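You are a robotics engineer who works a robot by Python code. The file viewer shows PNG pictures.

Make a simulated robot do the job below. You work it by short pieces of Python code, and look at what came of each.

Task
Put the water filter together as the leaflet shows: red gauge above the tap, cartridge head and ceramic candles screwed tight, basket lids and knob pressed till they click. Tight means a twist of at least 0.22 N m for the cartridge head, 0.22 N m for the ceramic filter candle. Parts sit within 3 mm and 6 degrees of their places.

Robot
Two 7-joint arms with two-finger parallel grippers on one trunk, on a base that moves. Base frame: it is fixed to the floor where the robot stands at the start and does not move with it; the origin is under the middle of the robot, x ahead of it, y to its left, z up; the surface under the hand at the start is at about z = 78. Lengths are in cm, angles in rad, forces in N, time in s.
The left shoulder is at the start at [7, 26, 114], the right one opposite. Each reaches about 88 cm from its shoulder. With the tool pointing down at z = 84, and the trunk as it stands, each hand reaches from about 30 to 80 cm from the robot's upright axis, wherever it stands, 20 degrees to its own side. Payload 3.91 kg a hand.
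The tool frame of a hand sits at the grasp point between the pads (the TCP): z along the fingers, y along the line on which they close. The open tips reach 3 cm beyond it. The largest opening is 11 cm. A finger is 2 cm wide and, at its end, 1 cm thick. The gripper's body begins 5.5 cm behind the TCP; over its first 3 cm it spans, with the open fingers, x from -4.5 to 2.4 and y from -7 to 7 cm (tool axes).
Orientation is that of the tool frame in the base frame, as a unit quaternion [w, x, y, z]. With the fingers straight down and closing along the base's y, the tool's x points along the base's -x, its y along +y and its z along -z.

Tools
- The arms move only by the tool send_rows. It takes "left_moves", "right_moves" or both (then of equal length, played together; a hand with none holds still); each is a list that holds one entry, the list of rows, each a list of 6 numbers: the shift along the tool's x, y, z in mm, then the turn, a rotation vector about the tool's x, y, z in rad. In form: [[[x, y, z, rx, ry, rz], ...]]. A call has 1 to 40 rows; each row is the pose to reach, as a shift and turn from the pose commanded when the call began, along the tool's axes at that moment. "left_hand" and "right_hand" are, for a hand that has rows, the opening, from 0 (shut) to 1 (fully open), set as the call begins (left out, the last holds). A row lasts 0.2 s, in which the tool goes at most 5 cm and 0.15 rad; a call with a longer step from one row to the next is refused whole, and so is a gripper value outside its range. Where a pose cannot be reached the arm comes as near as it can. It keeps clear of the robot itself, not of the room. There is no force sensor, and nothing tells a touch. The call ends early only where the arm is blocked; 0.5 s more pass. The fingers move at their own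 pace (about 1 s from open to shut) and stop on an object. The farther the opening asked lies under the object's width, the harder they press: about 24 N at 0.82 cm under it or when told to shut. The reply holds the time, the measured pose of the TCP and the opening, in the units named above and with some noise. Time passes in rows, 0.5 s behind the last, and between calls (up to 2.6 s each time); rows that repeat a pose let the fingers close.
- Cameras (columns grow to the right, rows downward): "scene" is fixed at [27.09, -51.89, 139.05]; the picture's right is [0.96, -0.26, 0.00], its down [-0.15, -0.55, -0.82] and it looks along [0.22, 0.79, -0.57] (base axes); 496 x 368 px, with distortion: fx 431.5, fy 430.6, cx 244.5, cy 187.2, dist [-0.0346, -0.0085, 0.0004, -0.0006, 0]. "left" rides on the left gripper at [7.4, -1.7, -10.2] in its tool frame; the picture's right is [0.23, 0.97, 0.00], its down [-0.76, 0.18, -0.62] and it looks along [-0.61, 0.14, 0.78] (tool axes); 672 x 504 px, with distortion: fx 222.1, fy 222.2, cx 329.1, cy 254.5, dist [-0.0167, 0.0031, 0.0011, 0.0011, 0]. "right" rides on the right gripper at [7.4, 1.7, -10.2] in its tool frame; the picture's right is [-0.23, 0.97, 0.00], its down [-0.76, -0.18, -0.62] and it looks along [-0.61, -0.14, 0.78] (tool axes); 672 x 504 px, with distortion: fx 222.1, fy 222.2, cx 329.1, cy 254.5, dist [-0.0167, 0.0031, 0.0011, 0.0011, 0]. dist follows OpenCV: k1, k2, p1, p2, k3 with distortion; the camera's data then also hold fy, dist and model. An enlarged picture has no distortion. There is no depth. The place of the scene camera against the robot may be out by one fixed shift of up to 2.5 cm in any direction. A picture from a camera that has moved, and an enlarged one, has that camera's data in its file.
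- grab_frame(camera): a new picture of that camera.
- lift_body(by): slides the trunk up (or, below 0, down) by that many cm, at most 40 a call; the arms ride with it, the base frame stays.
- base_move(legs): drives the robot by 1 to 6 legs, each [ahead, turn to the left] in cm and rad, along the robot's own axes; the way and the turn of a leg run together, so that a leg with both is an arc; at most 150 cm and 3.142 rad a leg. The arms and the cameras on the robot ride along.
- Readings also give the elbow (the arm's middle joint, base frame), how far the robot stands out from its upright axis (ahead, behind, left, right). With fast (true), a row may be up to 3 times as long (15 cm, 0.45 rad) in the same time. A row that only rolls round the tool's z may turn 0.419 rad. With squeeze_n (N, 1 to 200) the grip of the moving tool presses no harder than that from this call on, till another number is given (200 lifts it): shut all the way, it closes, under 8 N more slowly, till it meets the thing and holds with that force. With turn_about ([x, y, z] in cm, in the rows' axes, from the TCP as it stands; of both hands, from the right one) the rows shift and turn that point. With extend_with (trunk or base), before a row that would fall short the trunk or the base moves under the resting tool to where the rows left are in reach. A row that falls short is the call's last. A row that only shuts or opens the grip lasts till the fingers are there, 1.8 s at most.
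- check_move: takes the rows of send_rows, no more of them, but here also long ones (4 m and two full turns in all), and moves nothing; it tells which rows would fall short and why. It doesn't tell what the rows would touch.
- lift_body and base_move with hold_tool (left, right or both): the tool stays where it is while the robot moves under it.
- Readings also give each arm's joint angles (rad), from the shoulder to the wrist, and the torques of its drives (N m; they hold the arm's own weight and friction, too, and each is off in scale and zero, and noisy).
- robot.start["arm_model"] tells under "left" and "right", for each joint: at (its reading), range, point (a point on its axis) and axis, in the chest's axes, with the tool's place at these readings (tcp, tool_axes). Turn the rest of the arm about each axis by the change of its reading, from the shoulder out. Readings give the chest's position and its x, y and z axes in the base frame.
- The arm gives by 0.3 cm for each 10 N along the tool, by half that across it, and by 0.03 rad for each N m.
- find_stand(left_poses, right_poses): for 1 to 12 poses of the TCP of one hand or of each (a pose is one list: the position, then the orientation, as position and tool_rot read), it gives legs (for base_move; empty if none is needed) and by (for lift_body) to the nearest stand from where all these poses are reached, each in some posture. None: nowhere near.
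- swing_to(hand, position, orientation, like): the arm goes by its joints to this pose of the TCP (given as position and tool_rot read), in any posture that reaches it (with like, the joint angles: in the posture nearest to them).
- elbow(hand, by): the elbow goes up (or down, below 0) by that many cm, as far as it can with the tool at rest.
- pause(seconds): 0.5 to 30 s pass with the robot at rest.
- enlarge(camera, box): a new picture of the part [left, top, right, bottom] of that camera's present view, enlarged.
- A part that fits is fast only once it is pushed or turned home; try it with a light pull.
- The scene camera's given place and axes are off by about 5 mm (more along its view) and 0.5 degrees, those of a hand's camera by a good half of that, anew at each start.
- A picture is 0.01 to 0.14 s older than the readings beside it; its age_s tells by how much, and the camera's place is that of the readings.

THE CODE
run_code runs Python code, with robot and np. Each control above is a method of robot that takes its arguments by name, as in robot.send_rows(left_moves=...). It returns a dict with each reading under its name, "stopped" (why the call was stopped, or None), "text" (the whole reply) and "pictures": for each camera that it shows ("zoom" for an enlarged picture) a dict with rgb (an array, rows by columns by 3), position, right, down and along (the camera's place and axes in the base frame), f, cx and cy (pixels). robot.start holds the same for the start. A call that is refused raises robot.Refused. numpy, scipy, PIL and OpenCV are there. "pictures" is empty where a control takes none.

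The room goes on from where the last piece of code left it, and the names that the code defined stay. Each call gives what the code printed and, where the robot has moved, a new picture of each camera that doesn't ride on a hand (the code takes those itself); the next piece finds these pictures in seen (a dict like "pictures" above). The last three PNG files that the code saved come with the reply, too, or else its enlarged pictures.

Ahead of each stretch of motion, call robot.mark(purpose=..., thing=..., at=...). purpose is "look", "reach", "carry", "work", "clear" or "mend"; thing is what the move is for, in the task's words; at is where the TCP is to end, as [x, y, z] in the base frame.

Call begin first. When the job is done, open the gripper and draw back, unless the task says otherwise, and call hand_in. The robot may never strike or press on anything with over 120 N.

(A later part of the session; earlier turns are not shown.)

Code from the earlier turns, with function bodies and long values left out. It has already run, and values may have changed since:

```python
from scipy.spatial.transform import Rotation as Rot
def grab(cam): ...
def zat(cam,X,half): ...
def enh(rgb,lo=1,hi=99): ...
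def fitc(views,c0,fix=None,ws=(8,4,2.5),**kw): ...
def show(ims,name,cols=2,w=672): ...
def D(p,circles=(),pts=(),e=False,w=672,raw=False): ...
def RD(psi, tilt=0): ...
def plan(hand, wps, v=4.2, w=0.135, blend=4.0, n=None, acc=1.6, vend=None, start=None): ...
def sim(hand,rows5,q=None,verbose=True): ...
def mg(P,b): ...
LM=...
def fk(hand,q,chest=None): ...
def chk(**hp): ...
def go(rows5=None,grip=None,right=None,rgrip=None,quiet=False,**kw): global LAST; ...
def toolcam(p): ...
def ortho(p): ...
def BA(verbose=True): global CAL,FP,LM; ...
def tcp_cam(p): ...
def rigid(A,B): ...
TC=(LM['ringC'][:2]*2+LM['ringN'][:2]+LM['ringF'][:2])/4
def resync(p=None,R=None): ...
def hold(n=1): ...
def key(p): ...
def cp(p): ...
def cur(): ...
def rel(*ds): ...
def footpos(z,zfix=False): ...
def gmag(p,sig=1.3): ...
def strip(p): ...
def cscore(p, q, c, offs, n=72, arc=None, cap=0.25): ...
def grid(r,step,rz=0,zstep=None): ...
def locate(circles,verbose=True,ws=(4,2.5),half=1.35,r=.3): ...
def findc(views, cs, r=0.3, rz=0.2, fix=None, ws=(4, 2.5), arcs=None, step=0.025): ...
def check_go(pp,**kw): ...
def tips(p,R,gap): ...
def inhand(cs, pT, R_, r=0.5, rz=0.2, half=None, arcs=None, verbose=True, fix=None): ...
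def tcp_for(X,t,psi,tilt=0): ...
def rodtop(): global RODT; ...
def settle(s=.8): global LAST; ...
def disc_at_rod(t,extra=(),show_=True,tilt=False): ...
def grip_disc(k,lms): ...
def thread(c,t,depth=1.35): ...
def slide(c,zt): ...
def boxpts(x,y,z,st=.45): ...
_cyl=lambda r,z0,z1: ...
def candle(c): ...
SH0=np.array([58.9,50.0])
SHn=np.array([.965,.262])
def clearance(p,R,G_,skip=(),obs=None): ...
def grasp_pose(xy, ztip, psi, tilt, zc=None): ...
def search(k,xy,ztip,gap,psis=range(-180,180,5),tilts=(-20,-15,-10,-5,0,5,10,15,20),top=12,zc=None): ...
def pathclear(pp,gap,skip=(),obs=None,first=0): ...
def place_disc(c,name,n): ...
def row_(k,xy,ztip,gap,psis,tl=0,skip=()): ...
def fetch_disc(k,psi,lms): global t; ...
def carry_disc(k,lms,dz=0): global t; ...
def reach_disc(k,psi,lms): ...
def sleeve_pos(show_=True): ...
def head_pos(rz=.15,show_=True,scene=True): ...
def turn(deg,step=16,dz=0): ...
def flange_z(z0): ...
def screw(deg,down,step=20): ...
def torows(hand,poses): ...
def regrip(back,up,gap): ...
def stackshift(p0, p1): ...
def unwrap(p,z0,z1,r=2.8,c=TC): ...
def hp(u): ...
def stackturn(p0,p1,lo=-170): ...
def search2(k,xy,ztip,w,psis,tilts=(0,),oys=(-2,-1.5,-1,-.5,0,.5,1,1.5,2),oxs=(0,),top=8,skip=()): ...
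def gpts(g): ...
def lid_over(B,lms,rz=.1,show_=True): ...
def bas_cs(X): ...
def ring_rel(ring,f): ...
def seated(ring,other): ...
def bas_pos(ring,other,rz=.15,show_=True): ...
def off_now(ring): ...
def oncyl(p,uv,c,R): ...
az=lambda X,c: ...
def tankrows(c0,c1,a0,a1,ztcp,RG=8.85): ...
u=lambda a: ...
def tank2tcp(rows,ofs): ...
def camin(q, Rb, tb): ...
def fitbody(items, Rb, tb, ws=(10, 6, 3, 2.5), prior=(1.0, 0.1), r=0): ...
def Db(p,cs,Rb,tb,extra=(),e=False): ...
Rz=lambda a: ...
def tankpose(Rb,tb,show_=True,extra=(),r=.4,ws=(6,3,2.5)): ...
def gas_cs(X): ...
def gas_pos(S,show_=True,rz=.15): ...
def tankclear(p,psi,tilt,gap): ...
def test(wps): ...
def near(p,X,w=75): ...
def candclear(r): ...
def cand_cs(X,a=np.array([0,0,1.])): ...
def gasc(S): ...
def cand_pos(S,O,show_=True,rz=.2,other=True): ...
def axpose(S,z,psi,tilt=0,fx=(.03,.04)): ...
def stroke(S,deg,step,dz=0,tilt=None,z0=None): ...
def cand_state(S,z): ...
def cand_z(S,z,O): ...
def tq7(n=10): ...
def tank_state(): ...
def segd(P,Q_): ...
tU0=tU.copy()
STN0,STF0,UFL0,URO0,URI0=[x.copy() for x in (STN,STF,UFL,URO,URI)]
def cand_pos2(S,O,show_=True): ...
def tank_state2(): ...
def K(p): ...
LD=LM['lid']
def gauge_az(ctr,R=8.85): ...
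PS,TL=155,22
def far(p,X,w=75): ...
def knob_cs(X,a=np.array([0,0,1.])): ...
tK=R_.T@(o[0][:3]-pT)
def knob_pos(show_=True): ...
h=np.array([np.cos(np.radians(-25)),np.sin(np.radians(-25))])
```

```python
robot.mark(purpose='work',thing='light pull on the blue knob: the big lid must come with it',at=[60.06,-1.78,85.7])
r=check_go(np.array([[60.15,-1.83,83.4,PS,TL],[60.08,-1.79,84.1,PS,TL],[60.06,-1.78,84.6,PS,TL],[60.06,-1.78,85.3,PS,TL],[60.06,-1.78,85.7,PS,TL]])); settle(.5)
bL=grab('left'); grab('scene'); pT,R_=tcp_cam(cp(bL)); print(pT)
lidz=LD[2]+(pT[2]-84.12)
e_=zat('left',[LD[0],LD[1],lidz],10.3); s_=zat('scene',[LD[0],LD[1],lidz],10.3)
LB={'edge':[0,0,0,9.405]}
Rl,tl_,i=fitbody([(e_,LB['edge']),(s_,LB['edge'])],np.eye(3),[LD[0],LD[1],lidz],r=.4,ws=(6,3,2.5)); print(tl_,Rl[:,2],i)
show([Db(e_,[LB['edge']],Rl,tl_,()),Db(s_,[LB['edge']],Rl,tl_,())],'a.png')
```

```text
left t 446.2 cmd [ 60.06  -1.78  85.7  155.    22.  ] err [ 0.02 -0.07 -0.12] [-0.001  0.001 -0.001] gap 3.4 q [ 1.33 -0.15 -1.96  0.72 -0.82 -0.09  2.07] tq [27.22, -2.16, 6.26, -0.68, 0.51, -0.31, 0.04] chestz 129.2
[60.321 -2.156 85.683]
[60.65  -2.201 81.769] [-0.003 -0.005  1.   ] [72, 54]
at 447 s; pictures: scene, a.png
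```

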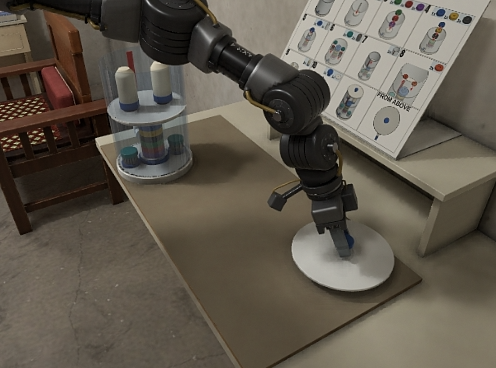

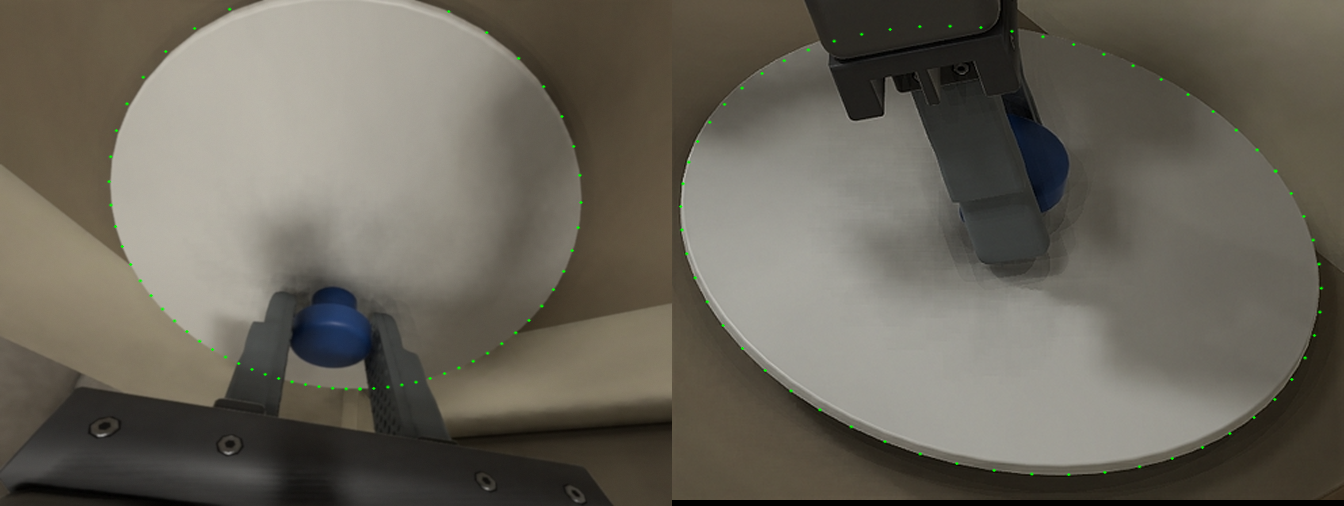

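```python
pT,R_=tcp_cam(bL); print(pT)
Xk=pT+R_@(tK+R_.T@np.array([-.05,.02,.06])); t0=Xk-[0,0,80.6-LD[2]]; print(t0)
e_=zat('left',t0+[-1.5,.7,0],12); k=zat('left',Xk+[0,0,1.3],2.8); zk=80.6-LD[2]
items=[(e_,[0,0,0,9.405],far(e_,t0,120)),(k,[0,0,zk,1.1],near(k,t0,70)),(k,[0,0,zk+1.6,1.8],near(k,t0,50)),(k,[0,0,zk+2.5,1.71],far(k,t0,70))]
Rl,tl_,i=fitbody(items,np.eye(3),t0,r=0,ws=(4,3,2.5)); print(tl_,Rl[:,2],i)
tL=R_.T@(tl_-pT); aL=R_.T@Rl[:,2]; print('lid in hand',tL,aL,'tilt',np.degrees(np.arcsin(-aL[0])))
n1=zat('left',tl_+9.4*np.array([np.cos(np.radians(155)),np.sin(np.radians(155)),0]),2)
for z in (-.2,-.35,-.5): print(fitc([n1],[*tl_[:2],tl_[2]+z,9.405],fix=[0,1,3],ws=(4,2.5),arc=(np.radians(147),np.radians(163))))
s1=zat('scene',tl_+9.4*np.array([np.cos(np.radians(236)),np.sin(np.radians(236)),0]),2)
s_=zat('scene',tl_,10.3)
show([Db(e_,[[0,0,0,9.405]],Rl,tl_,()),Db(s_,[[0,0,0,9.405]],Rl,tl_,()),Db(n1,[[0,0,0,9.405],[0,0,-.4,9.405]],Rl,tl_,()),enh(s1['rgb'])],'a.png')
```

```text
[60.116 -1.842 85.661]
[60.728 -2.148 81.758]
[60.735 -2.158 81.758] [0.008 0.    1.   ] [84, 100, 100, 93]
lid in hand [ 0.825 -0.013  3.877] [-0.383  0.001 -0.924] tilt 22.501476459722728
(array([60.735, -2.158, 81.446,  9.405]), 0.4937467695731379)
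(array([60.735, -2.158, 81.446,  9.405]), 0.4722815088472384)
(array([60.735, -2.158, 81.445,  9.405]), 0.47612918654804715)
at 447 s; pictures: a.png
```

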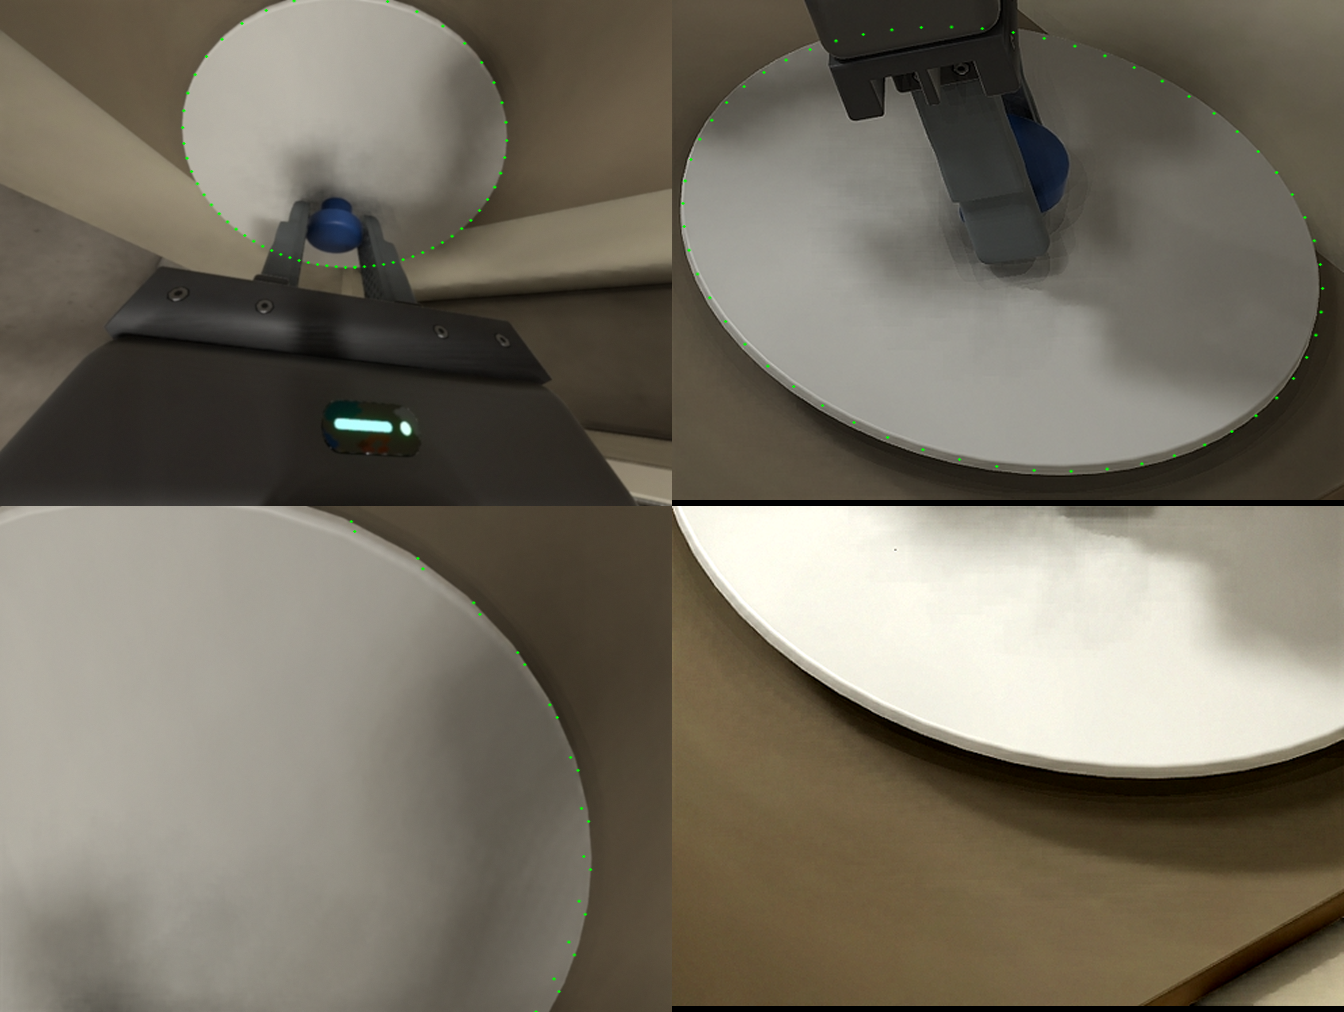

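```python
for _ in range(3):
    grab('scene'); v3=zat('scene',[*TC[:2],106.4],10.5); o,i=findc([v3],[URO0,URI0],r=.35,rz=0,fix=[2]); 
    v2=zat('scene',[*TC[:2],95.3],10.5); o2,i2=findc([v2],[UFL0],r=.35,rz=0,fix=[2])
    v4=zat('scene',[*TC[:2],104.9],7); cs=[[STN0[0],STN0[1],104.93,1.2],[STF0[0],STF0[1],104.93,1.2]]
    print(o[0][:2]-URO0[:2],i,o2[0][:2]-UFL0[:2],i2,[(lambda r_:(np.round(r_[0][0][:2]-np.array(c_[:2]),2),r_[1]))(findc([v4],[c_],r=.35,rz=0,fix=[2])) for c_ in cs])
print(URO0,UFL0)
TR=tU0[:2]+[-.02,-.04]
PS2,TL2=105,22.4
pre=tcp_for([*TR,108.5],tL,PS2,TL2); print(pre)
c0=cur()
pp=plan('left',[(c0[0]-4,c0[1]+1,96,PS,TL2),(44,17,114.5,135,TL2),(pre[0],pre[1],114.5,PS2,TL2),(*pre,PS2,TL2)],v=3.8,blend=[6,6,1.5],acc=1.0,vend=.6)
def lidclear(r):
    X=r[:3]+RD(r[3],r[4])@tL; dr=np.hypot(*(X[:2]-TR))-9.4-9.07; dz=X[2]-1.12-106.39
    s=-(X[:2]-SH0)@SHn-9.4+max(0,X[2]-97)*.3
    return round(float(np.hypot(dr,dz) if min(dr,dz)>0 else max(dr,dz)),1),round(float(s),1)
print(len(pp),[lidclear(r) for r in pp]); sim('left',pp); chk(left=np.vstack([pp,pp[-1]-[0,0,2.5,0,0]]))
```

```text
[ 0.02 -0.1 ] [50, 52] [-0.016 -0.204] [75] [(array([-0.04, -0.15]), [95]), (array([ 0.02, -0.4 ]), [58])]
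[ 0.023 -0.108] [47, 61] [-0.013 -0.2  ] [71] [(array([-0.04, -0.15]), [95]), (array([ 0.02, -0.39]), [51])]
[ 0.023 -0.111] [51, 58] [-0.021 -0.201] [75] [(array([-0.04, -0.15]), [95]), (array([ 0.01, -0.41]), [44])]
[ 30.508  41.955 106.39    9.065] [30.508 41.955 95.32   9.06 ]
[ 30.315  42.609 112.399]
24 [(34.7, 2.7), (34.3, 3.2), (33.6, 4.0), (32.5, 5.1), (30.8, 6.2), (28.4, 7.2), (25.7, 8.3), (23.0, 9.9), (20.3, 11.6), (17.5, 13.2), (14.8, 14.8), (11.9, 16.4), (8.8, 17.7), (5.7, 18.7), (3.3, 19.6), (3.1, 20.4), (3.1, 21.3), (3.1, 22.1), (3.1, 22.9), (3.1, 23.5), (3.0, 24.0), (2.1, 23.9), (1.3, 23.7), (1.0, 23.6)]
left 24 q [ 1.976  1.444 -1.695  2.155 -1.433  0.407  1.054] elbow [  6.63   62.976 131.861] err 0.0001
every row is in reach
at 447 s; pictures: scene, 1837_zoom.png, 1838_zoom.png, 1839_zoom.png
```

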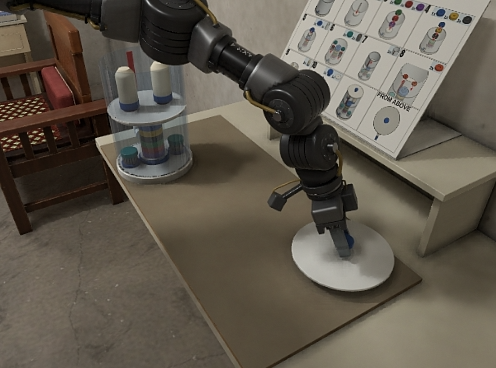

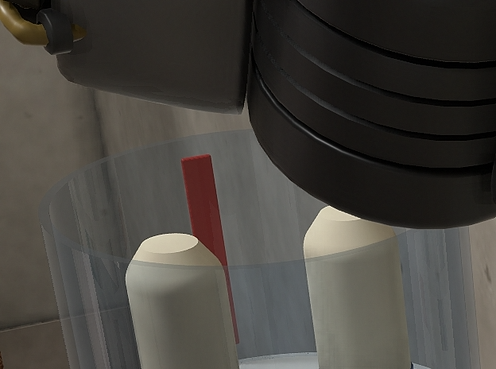

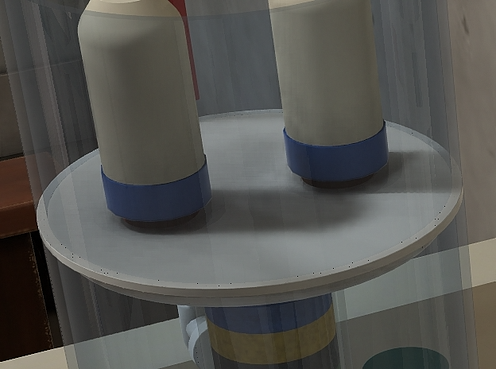

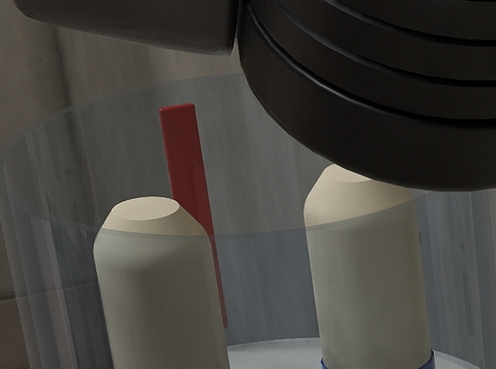

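```python
TR=tU0[:2]+[0,-.1]
def lidplan(ps):
    pre=tcp_for([*TR,108.5],tL,ps,TL2)
    return plan('left',[(c0[0]-4,c0[1]+1,96,PS,TL2),(44,17,114.5,(PS+ps)/2+5,TL2),(pre[0],pre[1],114.5,ps,TL2),(*pre,ps,TL2)],v=3.8,blend=[6,6,1.5],acc=1.0,vend=.6)
for ps in (95,105,115,125,135): print(ps,end=' '); sim('left',lidplan(ps))
PS2=120; pp=lidplan(PS2)
robot.mark(purpose='carry',thing='big lid with its knob onto the upper tank',at=list(np.round(pp[-1,:3]-[0,0,1.85],2)))
r=check_go(pp); settle(.6)
def lid_pos(show_=True):
    bL=grab('left'); grab('scene'); pT,R_=tcp_cam(bL); t0=pT+R_@tL; R0=Rot.align_vectors([R_@aL],[[0,0,1.]])[0].as_matrix()
    e_=zat('left',t0,11); k=zat('left',t0+[0,0,1.7],2.8); s_=zat('scene',t0-[0,0,1],10.5)
    items=[(e_,[0,0,0,9.405],far(e_,t0,120)),(k,[0,0,zk,1.1],near(k,t0,70)),(k,[0,0,zk+1.6,1.8],near(k,t0,50)),(k,[0,0,zk+2.5,1.71],far(k,t0,70))]
    Rl,tl_,i=fitbody(items,R0,t0,r=0,ws=(4,3,2.5)); print('left: lid',tl_,'axis',Rl[:,2],i,'in hand',R_.T@(tl_-pT))
    R2,t2,i2=fitbody([(s_,[0,0,0,9.405],far(s_,t0,100)),(s_,[0,0,-.27,9.405],near(s_,t0,80))],Rl,tl_,r=0,ws=(5,3,2.5),prior=(.2,.005)); print('scene: lid',t2,R2[:,2],i2)
    o,i3=findc([s_],[np.r_[TR,106.39,9.065]],r=.15,rz=0,fix=[2],arcs=[near(s_,t0,85)]); print('scene: rim',o[0][:2],i3)
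    if show_: show([Db(e_,[[0,0,0,9.405]],Rl,tl_,[np.r_[TR,106.39,9.065]]),Db(s_,[[0,0,0,9.405],[0,0,-.27,9.405]],R2,t2,o),bL['rgb'],enh(s_['rgb'])],'a.png')
    return tl_,t2,o[0]
lid_pos()
```

```text
95 left 24 q [ 2.082  1.4   -1.84   2.103 -1.434  0.462  0.86 ] elbow [  7.832  62.617 132.978] err 0.0001
105 left 24 q [ 1.975  1.442 -1.694  2.156 -1.432  0.407  1.056] elbow [  6.673  62.967 131.872] err 0.0001
115 left 24 q [ 1.963  1.474 -1.663  2.213 -1.411  0.349  1.257] elbow [  5.606  63.194 131.434] err 0.0001
125 left 24 q [ 1.956  1.495 -1.639  2.272 -1.398  0.287  1.463] elbow [  4.849  63.331 131.156] err 0.0001
135 left 24 q [ 1.954  1.505 -1.621  2.33  -1.398  0.222  1.675] elbow [  4.477  63.39  131.049] err 0.0001
left t 451.8 cmd [ 30.16  42.48 112.4  120.    22.4 ] err [-0.15 -0.02 -0.04] [0.004 0.003 0.001] gap 3.4 q [ 2.02  1.49 -1.71  2.27 -1.4   0.32  1.38] tq [9.09, -6.92, 8.63, -1.23, 0.64, 0.05, 0.01] chestz 129.03
left: lid [ 30.578  41.893 108.407] axis [ 0.002 -0.001  1.   ] [84, 90, 95, 97] in hand [ 0.832 -0.015  3.87 ]
scene: lid [ 30.421  41.841 108.439] [ 0.002 -0.01   1.   ] [74, 91]
scene: rim [30.503 41.868] [61]
at 452 s; pictures: scene, a.png
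```

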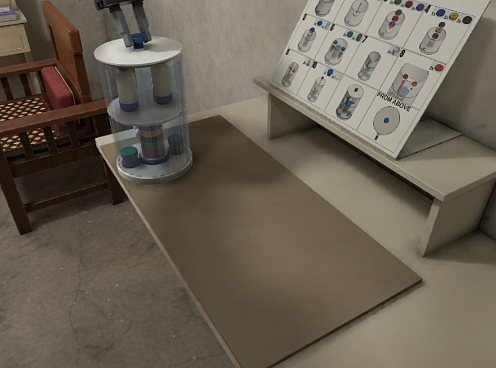

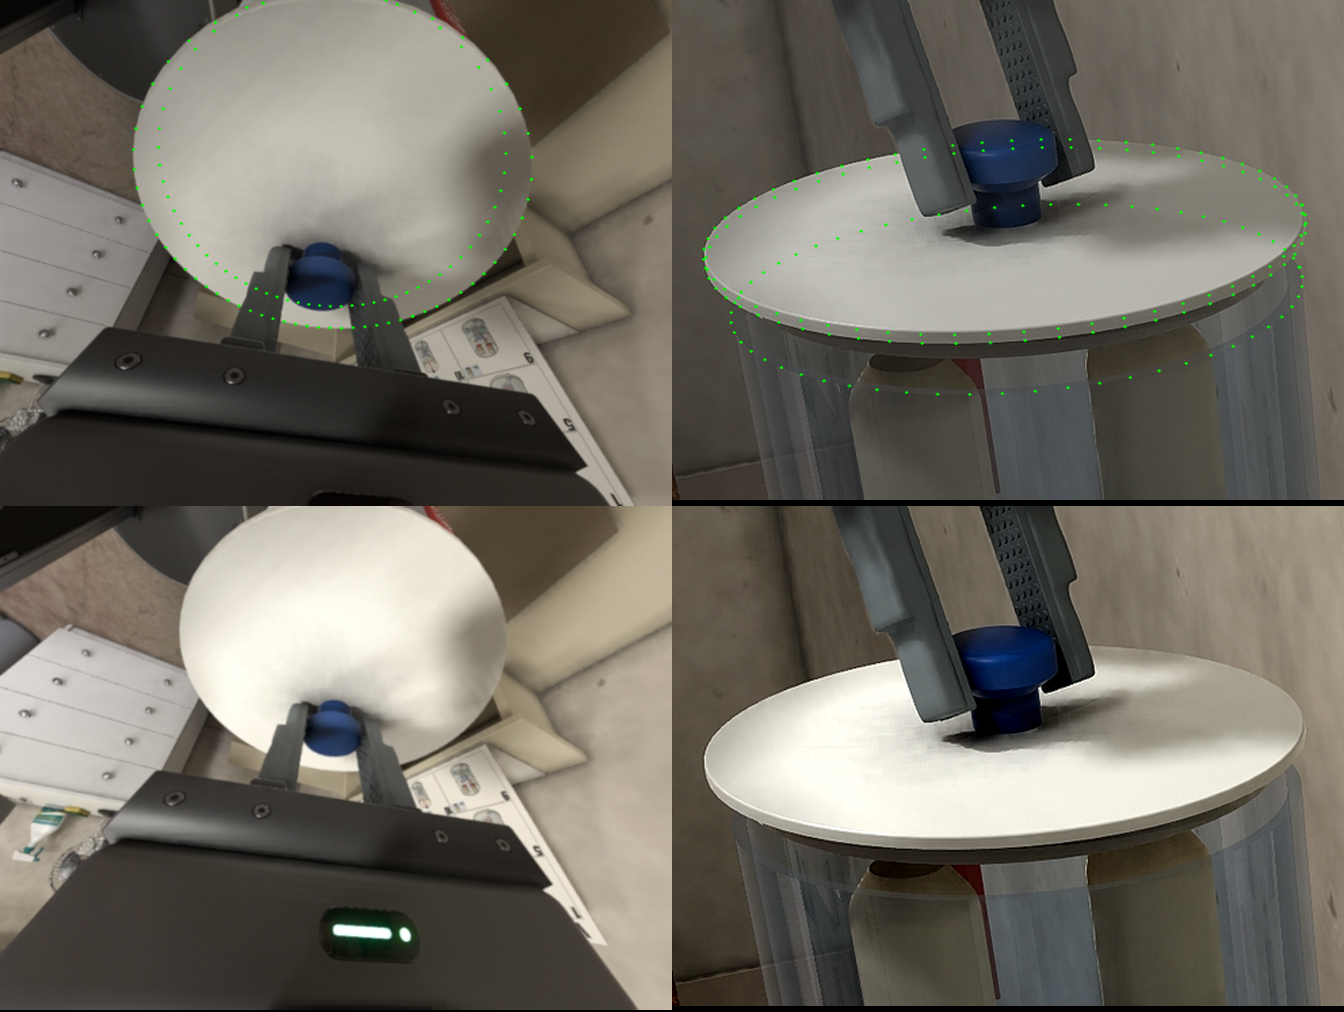

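```python
r=check_go(rel((.04,.02,-.45),(.05,.02,-.85),(.05,.02,-1.1),(.05,.02,-1.3))); settle(.5)
lid_pos()
```

```text
left t 453.5 cmd [ 30.21  42.5  111.1  120.    22.4 ] err [ 0.09 -0.    0.01] [0.    0.001 0.003] gap 3.4 q [ 1.99  1.5  -1.73  2.27 -1.36  0.28  1.37] tq [9.32, -6.87, 8.83, -0.73, 0.61, 0.07, 0.07] chestz 129.03
left: lid [ 30.716  41.852 107.231] axis [ 0.003 -0.001  1.   ] [86, 90, 95, 92] in hand [ 0.832 -0.014  3.87 ]
scene: lid [ 30.538  41.767 107.217] [ 0.002 -0.01   1.   ] [77, 94]
scene: rim [30.492 41.844] [40]
at 454 s; pictures: scene, a.png
```

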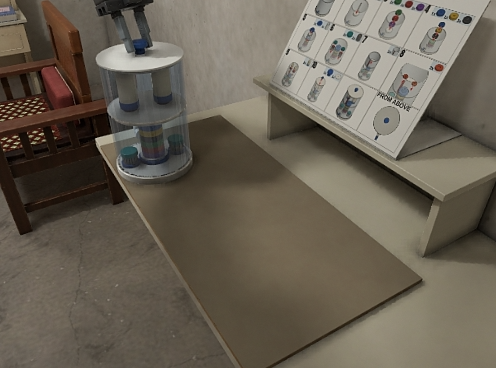

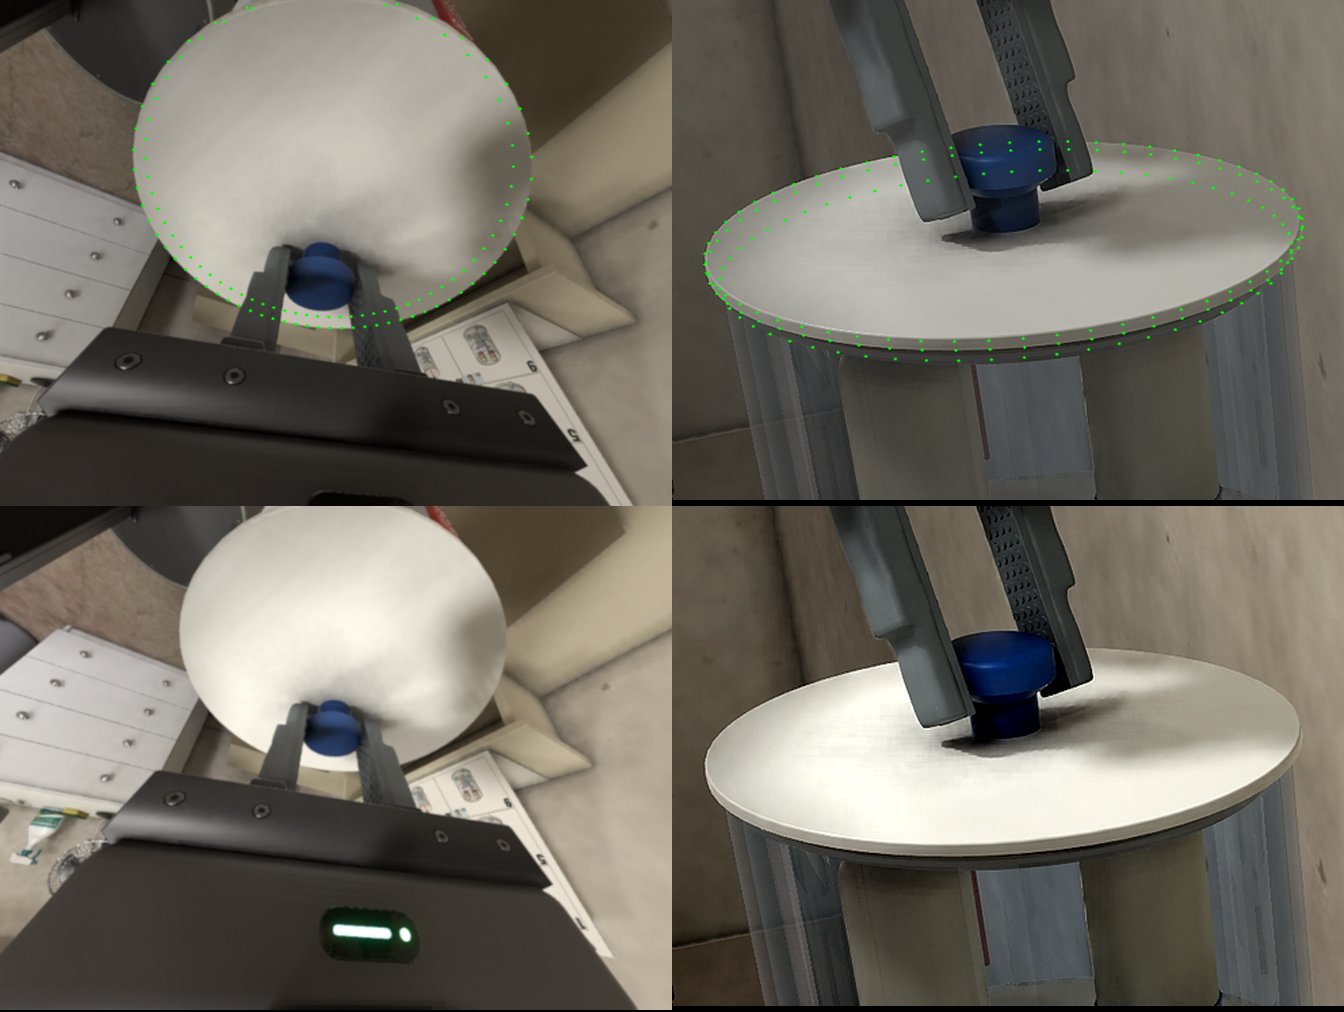

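```python
r=check_go(rel((-.03,.03,-.3),(-.04,.04,-.55),(-.03,.02,-.8),(-.01,-.01,-1.05)))
lid_pos()
```

```text
left t 454.9 cmd [ 30.2   42.49 110.05 120.    22.4 ] err [-0.14  0.1   0.61] [-0.001 -0.001  0.001] gap 3.4 q [ 1.97  1.5  -1.73  2.26 -1.35  0.27  1.35] tq [4.94, -5.8, 5.12, -0.19, 0.02, 0.01, -0.05] chestz 129.01
left: lid [ 30.597  41.891 106.637] axis [-0.002  0.002  1.   ] [85, 93, 97, 93] in hand [ 0.828 -0.014  3.873]
scene: lid [ 30.478  41.862 106.744] [-0.    -0.006  1.   ] [77, 98]
scene: rim [30.364 41.58 ] [57]
at 455 s; pictures: scene, a.png
```

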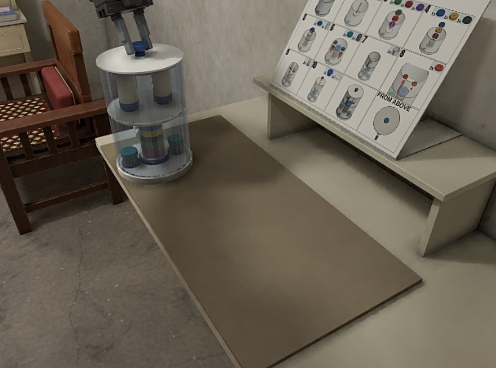

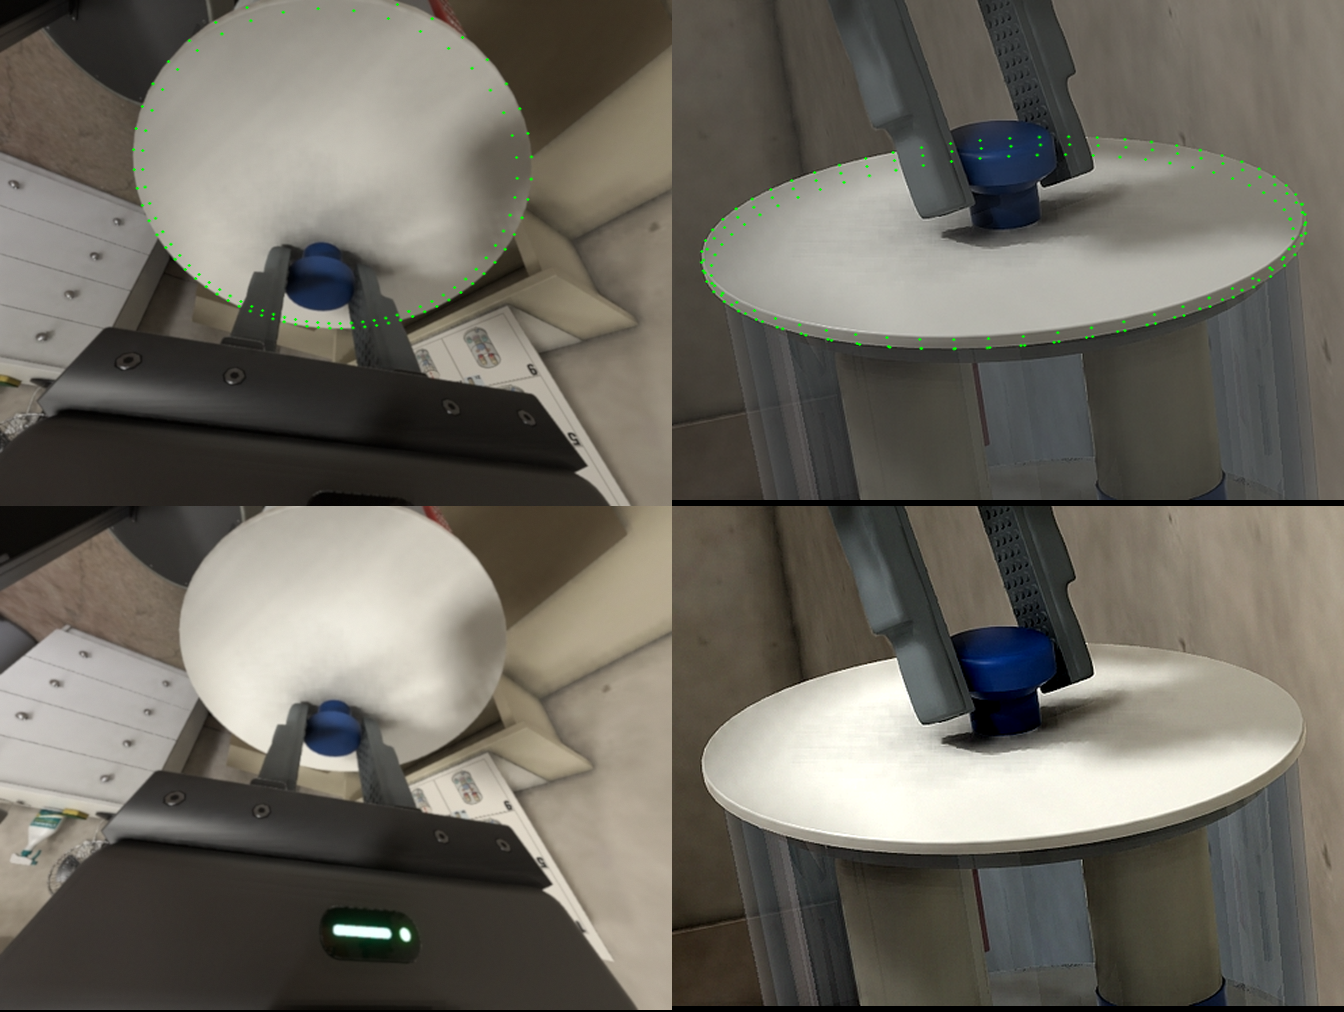

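```python
grab('scene')
z1=robot.enlarge(camera='scene',box=[75,20,225,195])['pictures']['zoom']['rgb']
z2=robot.enlarge(camera='scene',box=[275,40,445,165])['pictures']['zoom']['rgb']
z3=robot.enlarge(camera='scene',box=[290,0,480,130])['pictures']['zoom']['rgb']
v2=zat('scene',[*TC[:2],95.3],10.5); o2,i2=findc([v2],[UFL0],r=.35,rz=0,fix=[2]); print('floor shift',o2[0][:2]-UFL0[:2],i2)
v1=zat('scene',[*TC[:2],82],10.5)
for nm in ('ringC','ringN','ringF'):
    v=zat('scene',LM[nm][:3],LM[nm][3]*1.5); print(nm,(lambda o,i:(o[0][:3]-LM[nm][:3],i))(*findc([v],[LM[nm]],r=.15,rz=0,fix=[2],arcs=[near(v,LM[nm],90)])))
show([enh(z1),z2,z3,enh(v1['rgb'])],'a.png')
```

```text
floor shift [-0.008 -0.163] [61]
ringC (array([-0.009, -0.018,  0.   ]), [78])
ringN (array([-0.002, -0.01 ,  0.   ]), [85])
ringF (array([ 0.006, -0.026,  0.   ]), [92])
at 455 s; pictures: a.png
```

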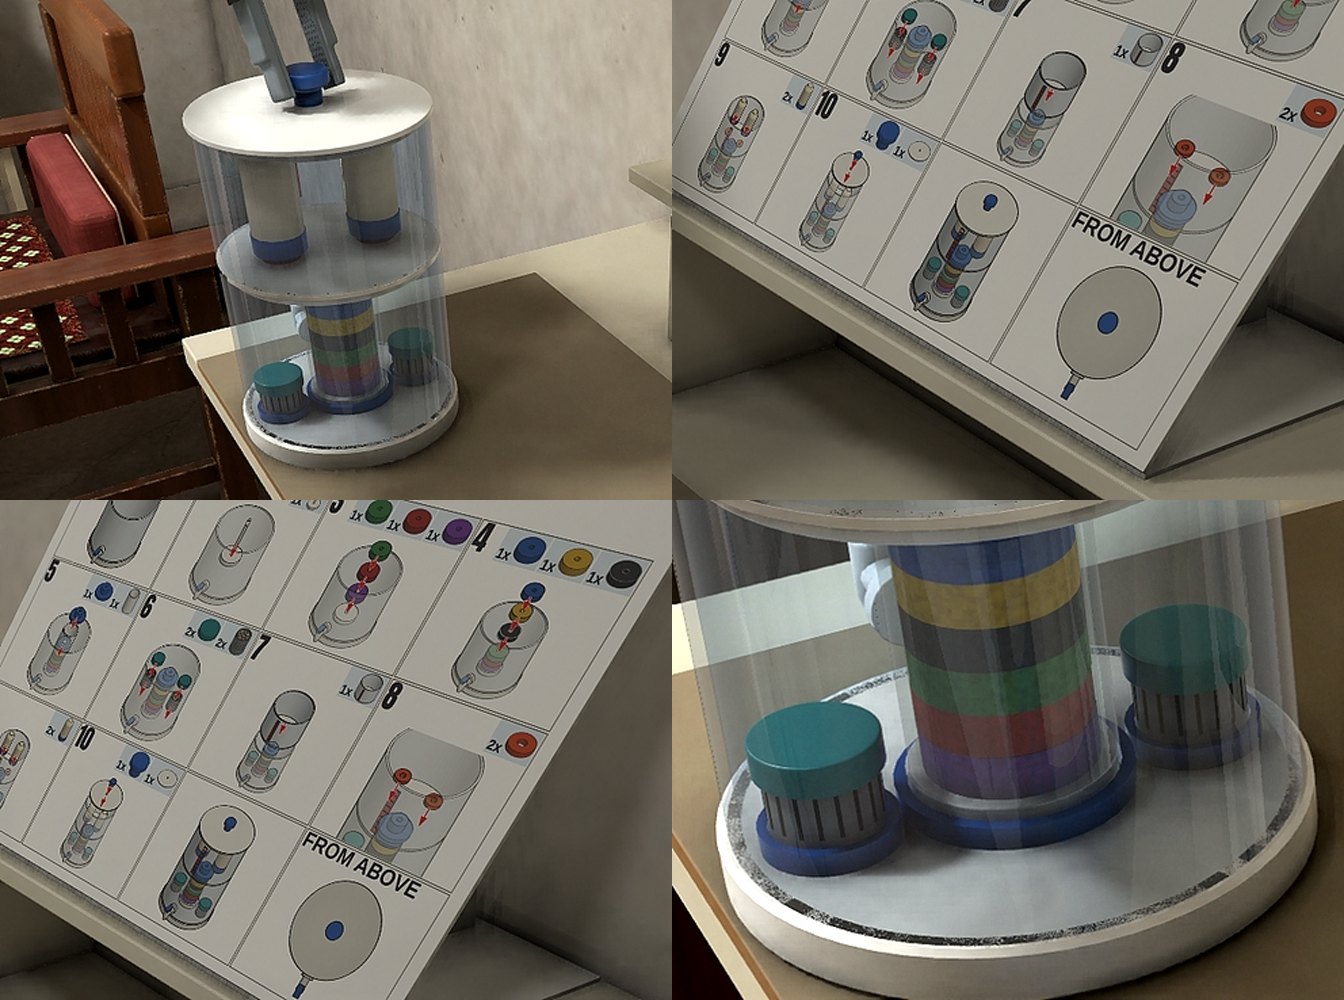

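```python
st=cur(); st[2]+=.5; ax=-RD(PS2,TL2)[:,2]
pp=plan('left',[(*(st[:3]+ax*6),PS2,TL2),(32,50,127,PS2,15)],start=st,blend=3)
sim('left',pp); ok=chk(left=np.vstack([st,pp]))
if ok:
    robot.mark(purpose='clear',thing='big lid and knob on the finished filter',at=[32,50,127])
    r=go(np.array([st,st]),grip=7,quiet=True); print(r['left_finger_gap'])
    if r['left_finger_gap']>5:
        r=check_go(pp); settle(.5)
        a=grab('left'); grab('scene'); s_=zat('scene',[*TR,106.5],10.5); k=zat('scene',[*TR,108],2.6)
        t0=np.r_[TR,106.7]
        R2,t2,i2=fitbody([(s_,[0,0,0,9.405],far(s_,t0,100)),(s_,[0,0,-.27,9.405],near(s_,t0,80))],np.eye(3),t0,r=0,ws=(5,3,2.5),prior=(.3,.01)); print('lid',t2,R2[:,2],i2)
        Xk=t2+[0,0,zk]; o,i=findc([k],knob_cs(Xk),r=.001,rz=.3,fix=[1],arcs=[near(k,Xk,70),near(k,Xk,70),far(k,Xk,70)]); print('knob foot vs lid',o[0][:3]-Xk,i)
        v=gauge_az(TR)
        show([a['rgb'],D(k,o,e=True),enh(robot.enlarge(camera='scene',box=[60,20,240,195])['pictures']['zoom']['rgb']),zat('left',[*TR,100],16)['rgb']],'a.png')
```

```text
left 7 q [ 2.961  1.147 -2.56   1.914 -1.46   0.624  1.156] elbow [  4.877  59.627 145.479] err 0.091
left hand would fall short: row 5, 6, 7, 8 (row 5: joint 1, 3, 5 at its end (1 is at the shoulder); short by 1.8 cm and 0.017 rad; another posture of the arm reaches the last pose; with extend_with the robot looks for a place from which the rows are in reach)
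at 455 s; pictures: scene
```

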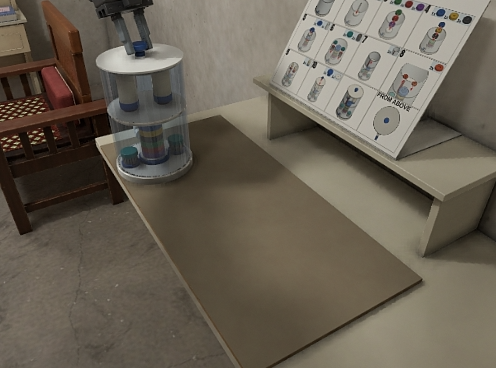

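```python
for end in [(40,38,122,130,28),(42,34,122,140,30),(40,42,122,130,32)]:
    pp=plan('left',[(*(st[:3]+ax*3+[0,0,2]),PS2+3,TL2+1),end],start=st,blend=2.5)
    sim('left',pp); print(end,chk(left=np.vstack([st,pp])))
```

```text
left 7 q [ 2.085  1.214 -1.616  2.011 -1.382  0.365  1.618] elbow [ 13.374  60.201 136.93 ] err 0.0
every row is in reach
(40, 38, 122, 130, 28) True
left 8 q [ 2.065  1.133 -1.613  2.088 -1.306  0.228  1.934] elbow [ 15.92   58.787 137.943] err 0.0
every row is in reach
(42, 34, 122, 140, 30) True
left 7 q [ 2.082  1.309 -1.62   1.934 -1.371  0.393  1.462] elbow [ 10.485  61.581 135.242] err 0.0001
every row is in reach
(40, 42, 122, 130, 32) True
at 455 s; pictures: scene
```

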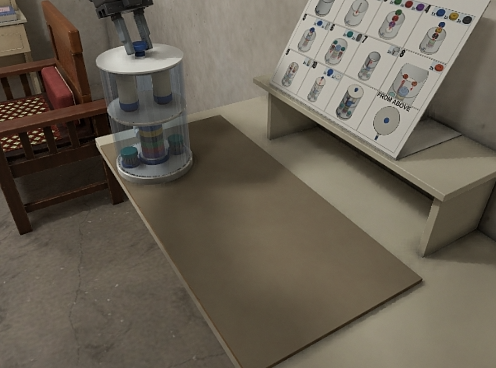

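```python
end=(42,36,123,135,29)
pp=plan('left',[(*(st[:3]+ax*3+[0,0,2]),PS2+3,TL2+1),end],start=st,blend=2.5)
if chk(left=np.vstack([st,pp])):
    robot.mark(purpose='clear',thing='big lid and knob on the finished filter',at=list(end[:3]))
    r=go(np.array([st,st]),grip=7,quiet=True); print(r['left_finger_gap'])
    if r['left_finger_gap']>5:
        r=check_go(pp); settle(.5)
        a=grab('left'); grab('scene'); s_=zat('scene',[*TR,106.5],10.5); k=zat('scene',[*TR,108],2.6)
        t0=np.r_[TR,106.7]
        R2,t2,i2=fitbody([(s_,[0,0,0,9.405],far(s_,t0,100)),(s_,[0,0,-.27,9.405],near(s_,t0,80))],np.eye(3),t0,r=0,ws=(5,3,2.5),prior=(.3,.01)); print('lid',t2,R2[:,2],i2)
        Xk=t2+[0,0,zk]; o,i=findc([k],knob_cs(Xk),r=.001,rz=.3,fix=[1],arcs=[near(k,Xk,70),near(k,Xk,70),far(k,Xk,70)]); print('knob foot vs lid',o[0][:3]-Xk,i)
        v=gauge_az(TR)
        show([a['rgb'],D(k,o,e=True),enh(robot.enlarge(camera='scene',box=[60,20,240,195])['pictures']['zoom']['rgb']),enh(k['rgb'])],'a.png')
```

```text
every row is in reach
7.04
left t 458.0 cmd [ 42.  36. 123. 135.  29.] err [ 0.15 -0.21 -0.08] [-0.002  0.001 -0.002] gap 7.04 q [ 2.17  1.14 -1.72  2.02 -1.3   0.33  1.78] tq [13.75, -7.42, 9.17, -1.51, 0.71, -0.19, 0.03] chestz 129.08
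lid [ 30.465  41.866 106.737] [-0.    -0.007  1.   ] [84, 96]
knob foot vs lid [ 0.01  -0.001  0.001] [100, 78, 100]
[]
at 458 s; pictures: scene, a.png
```

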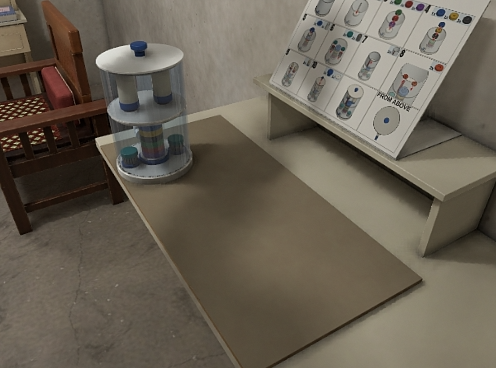

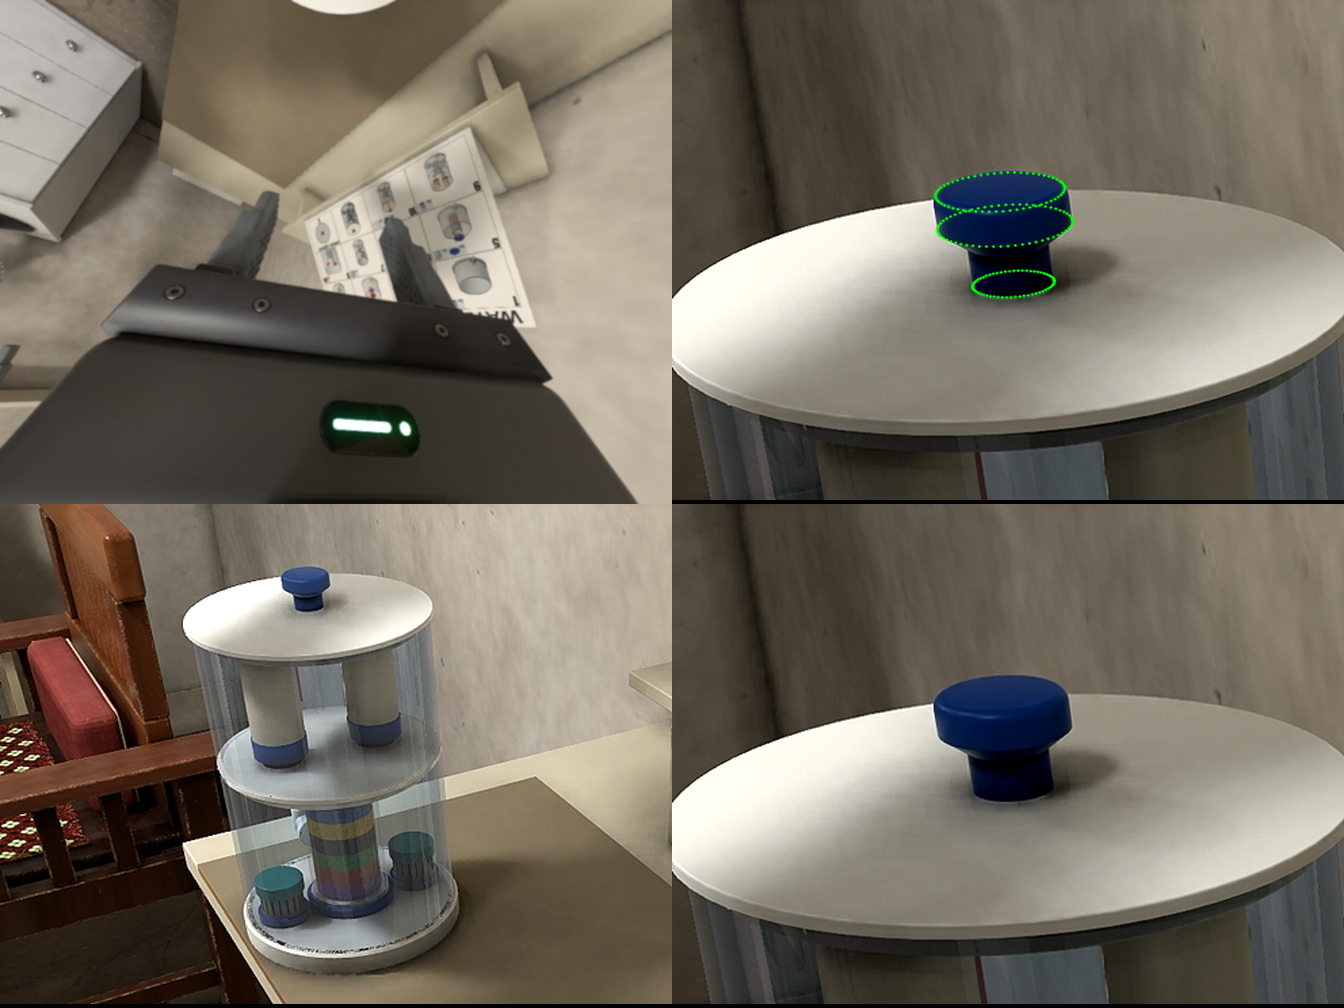

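Request:
hand_in()

```text
Handed in.
```

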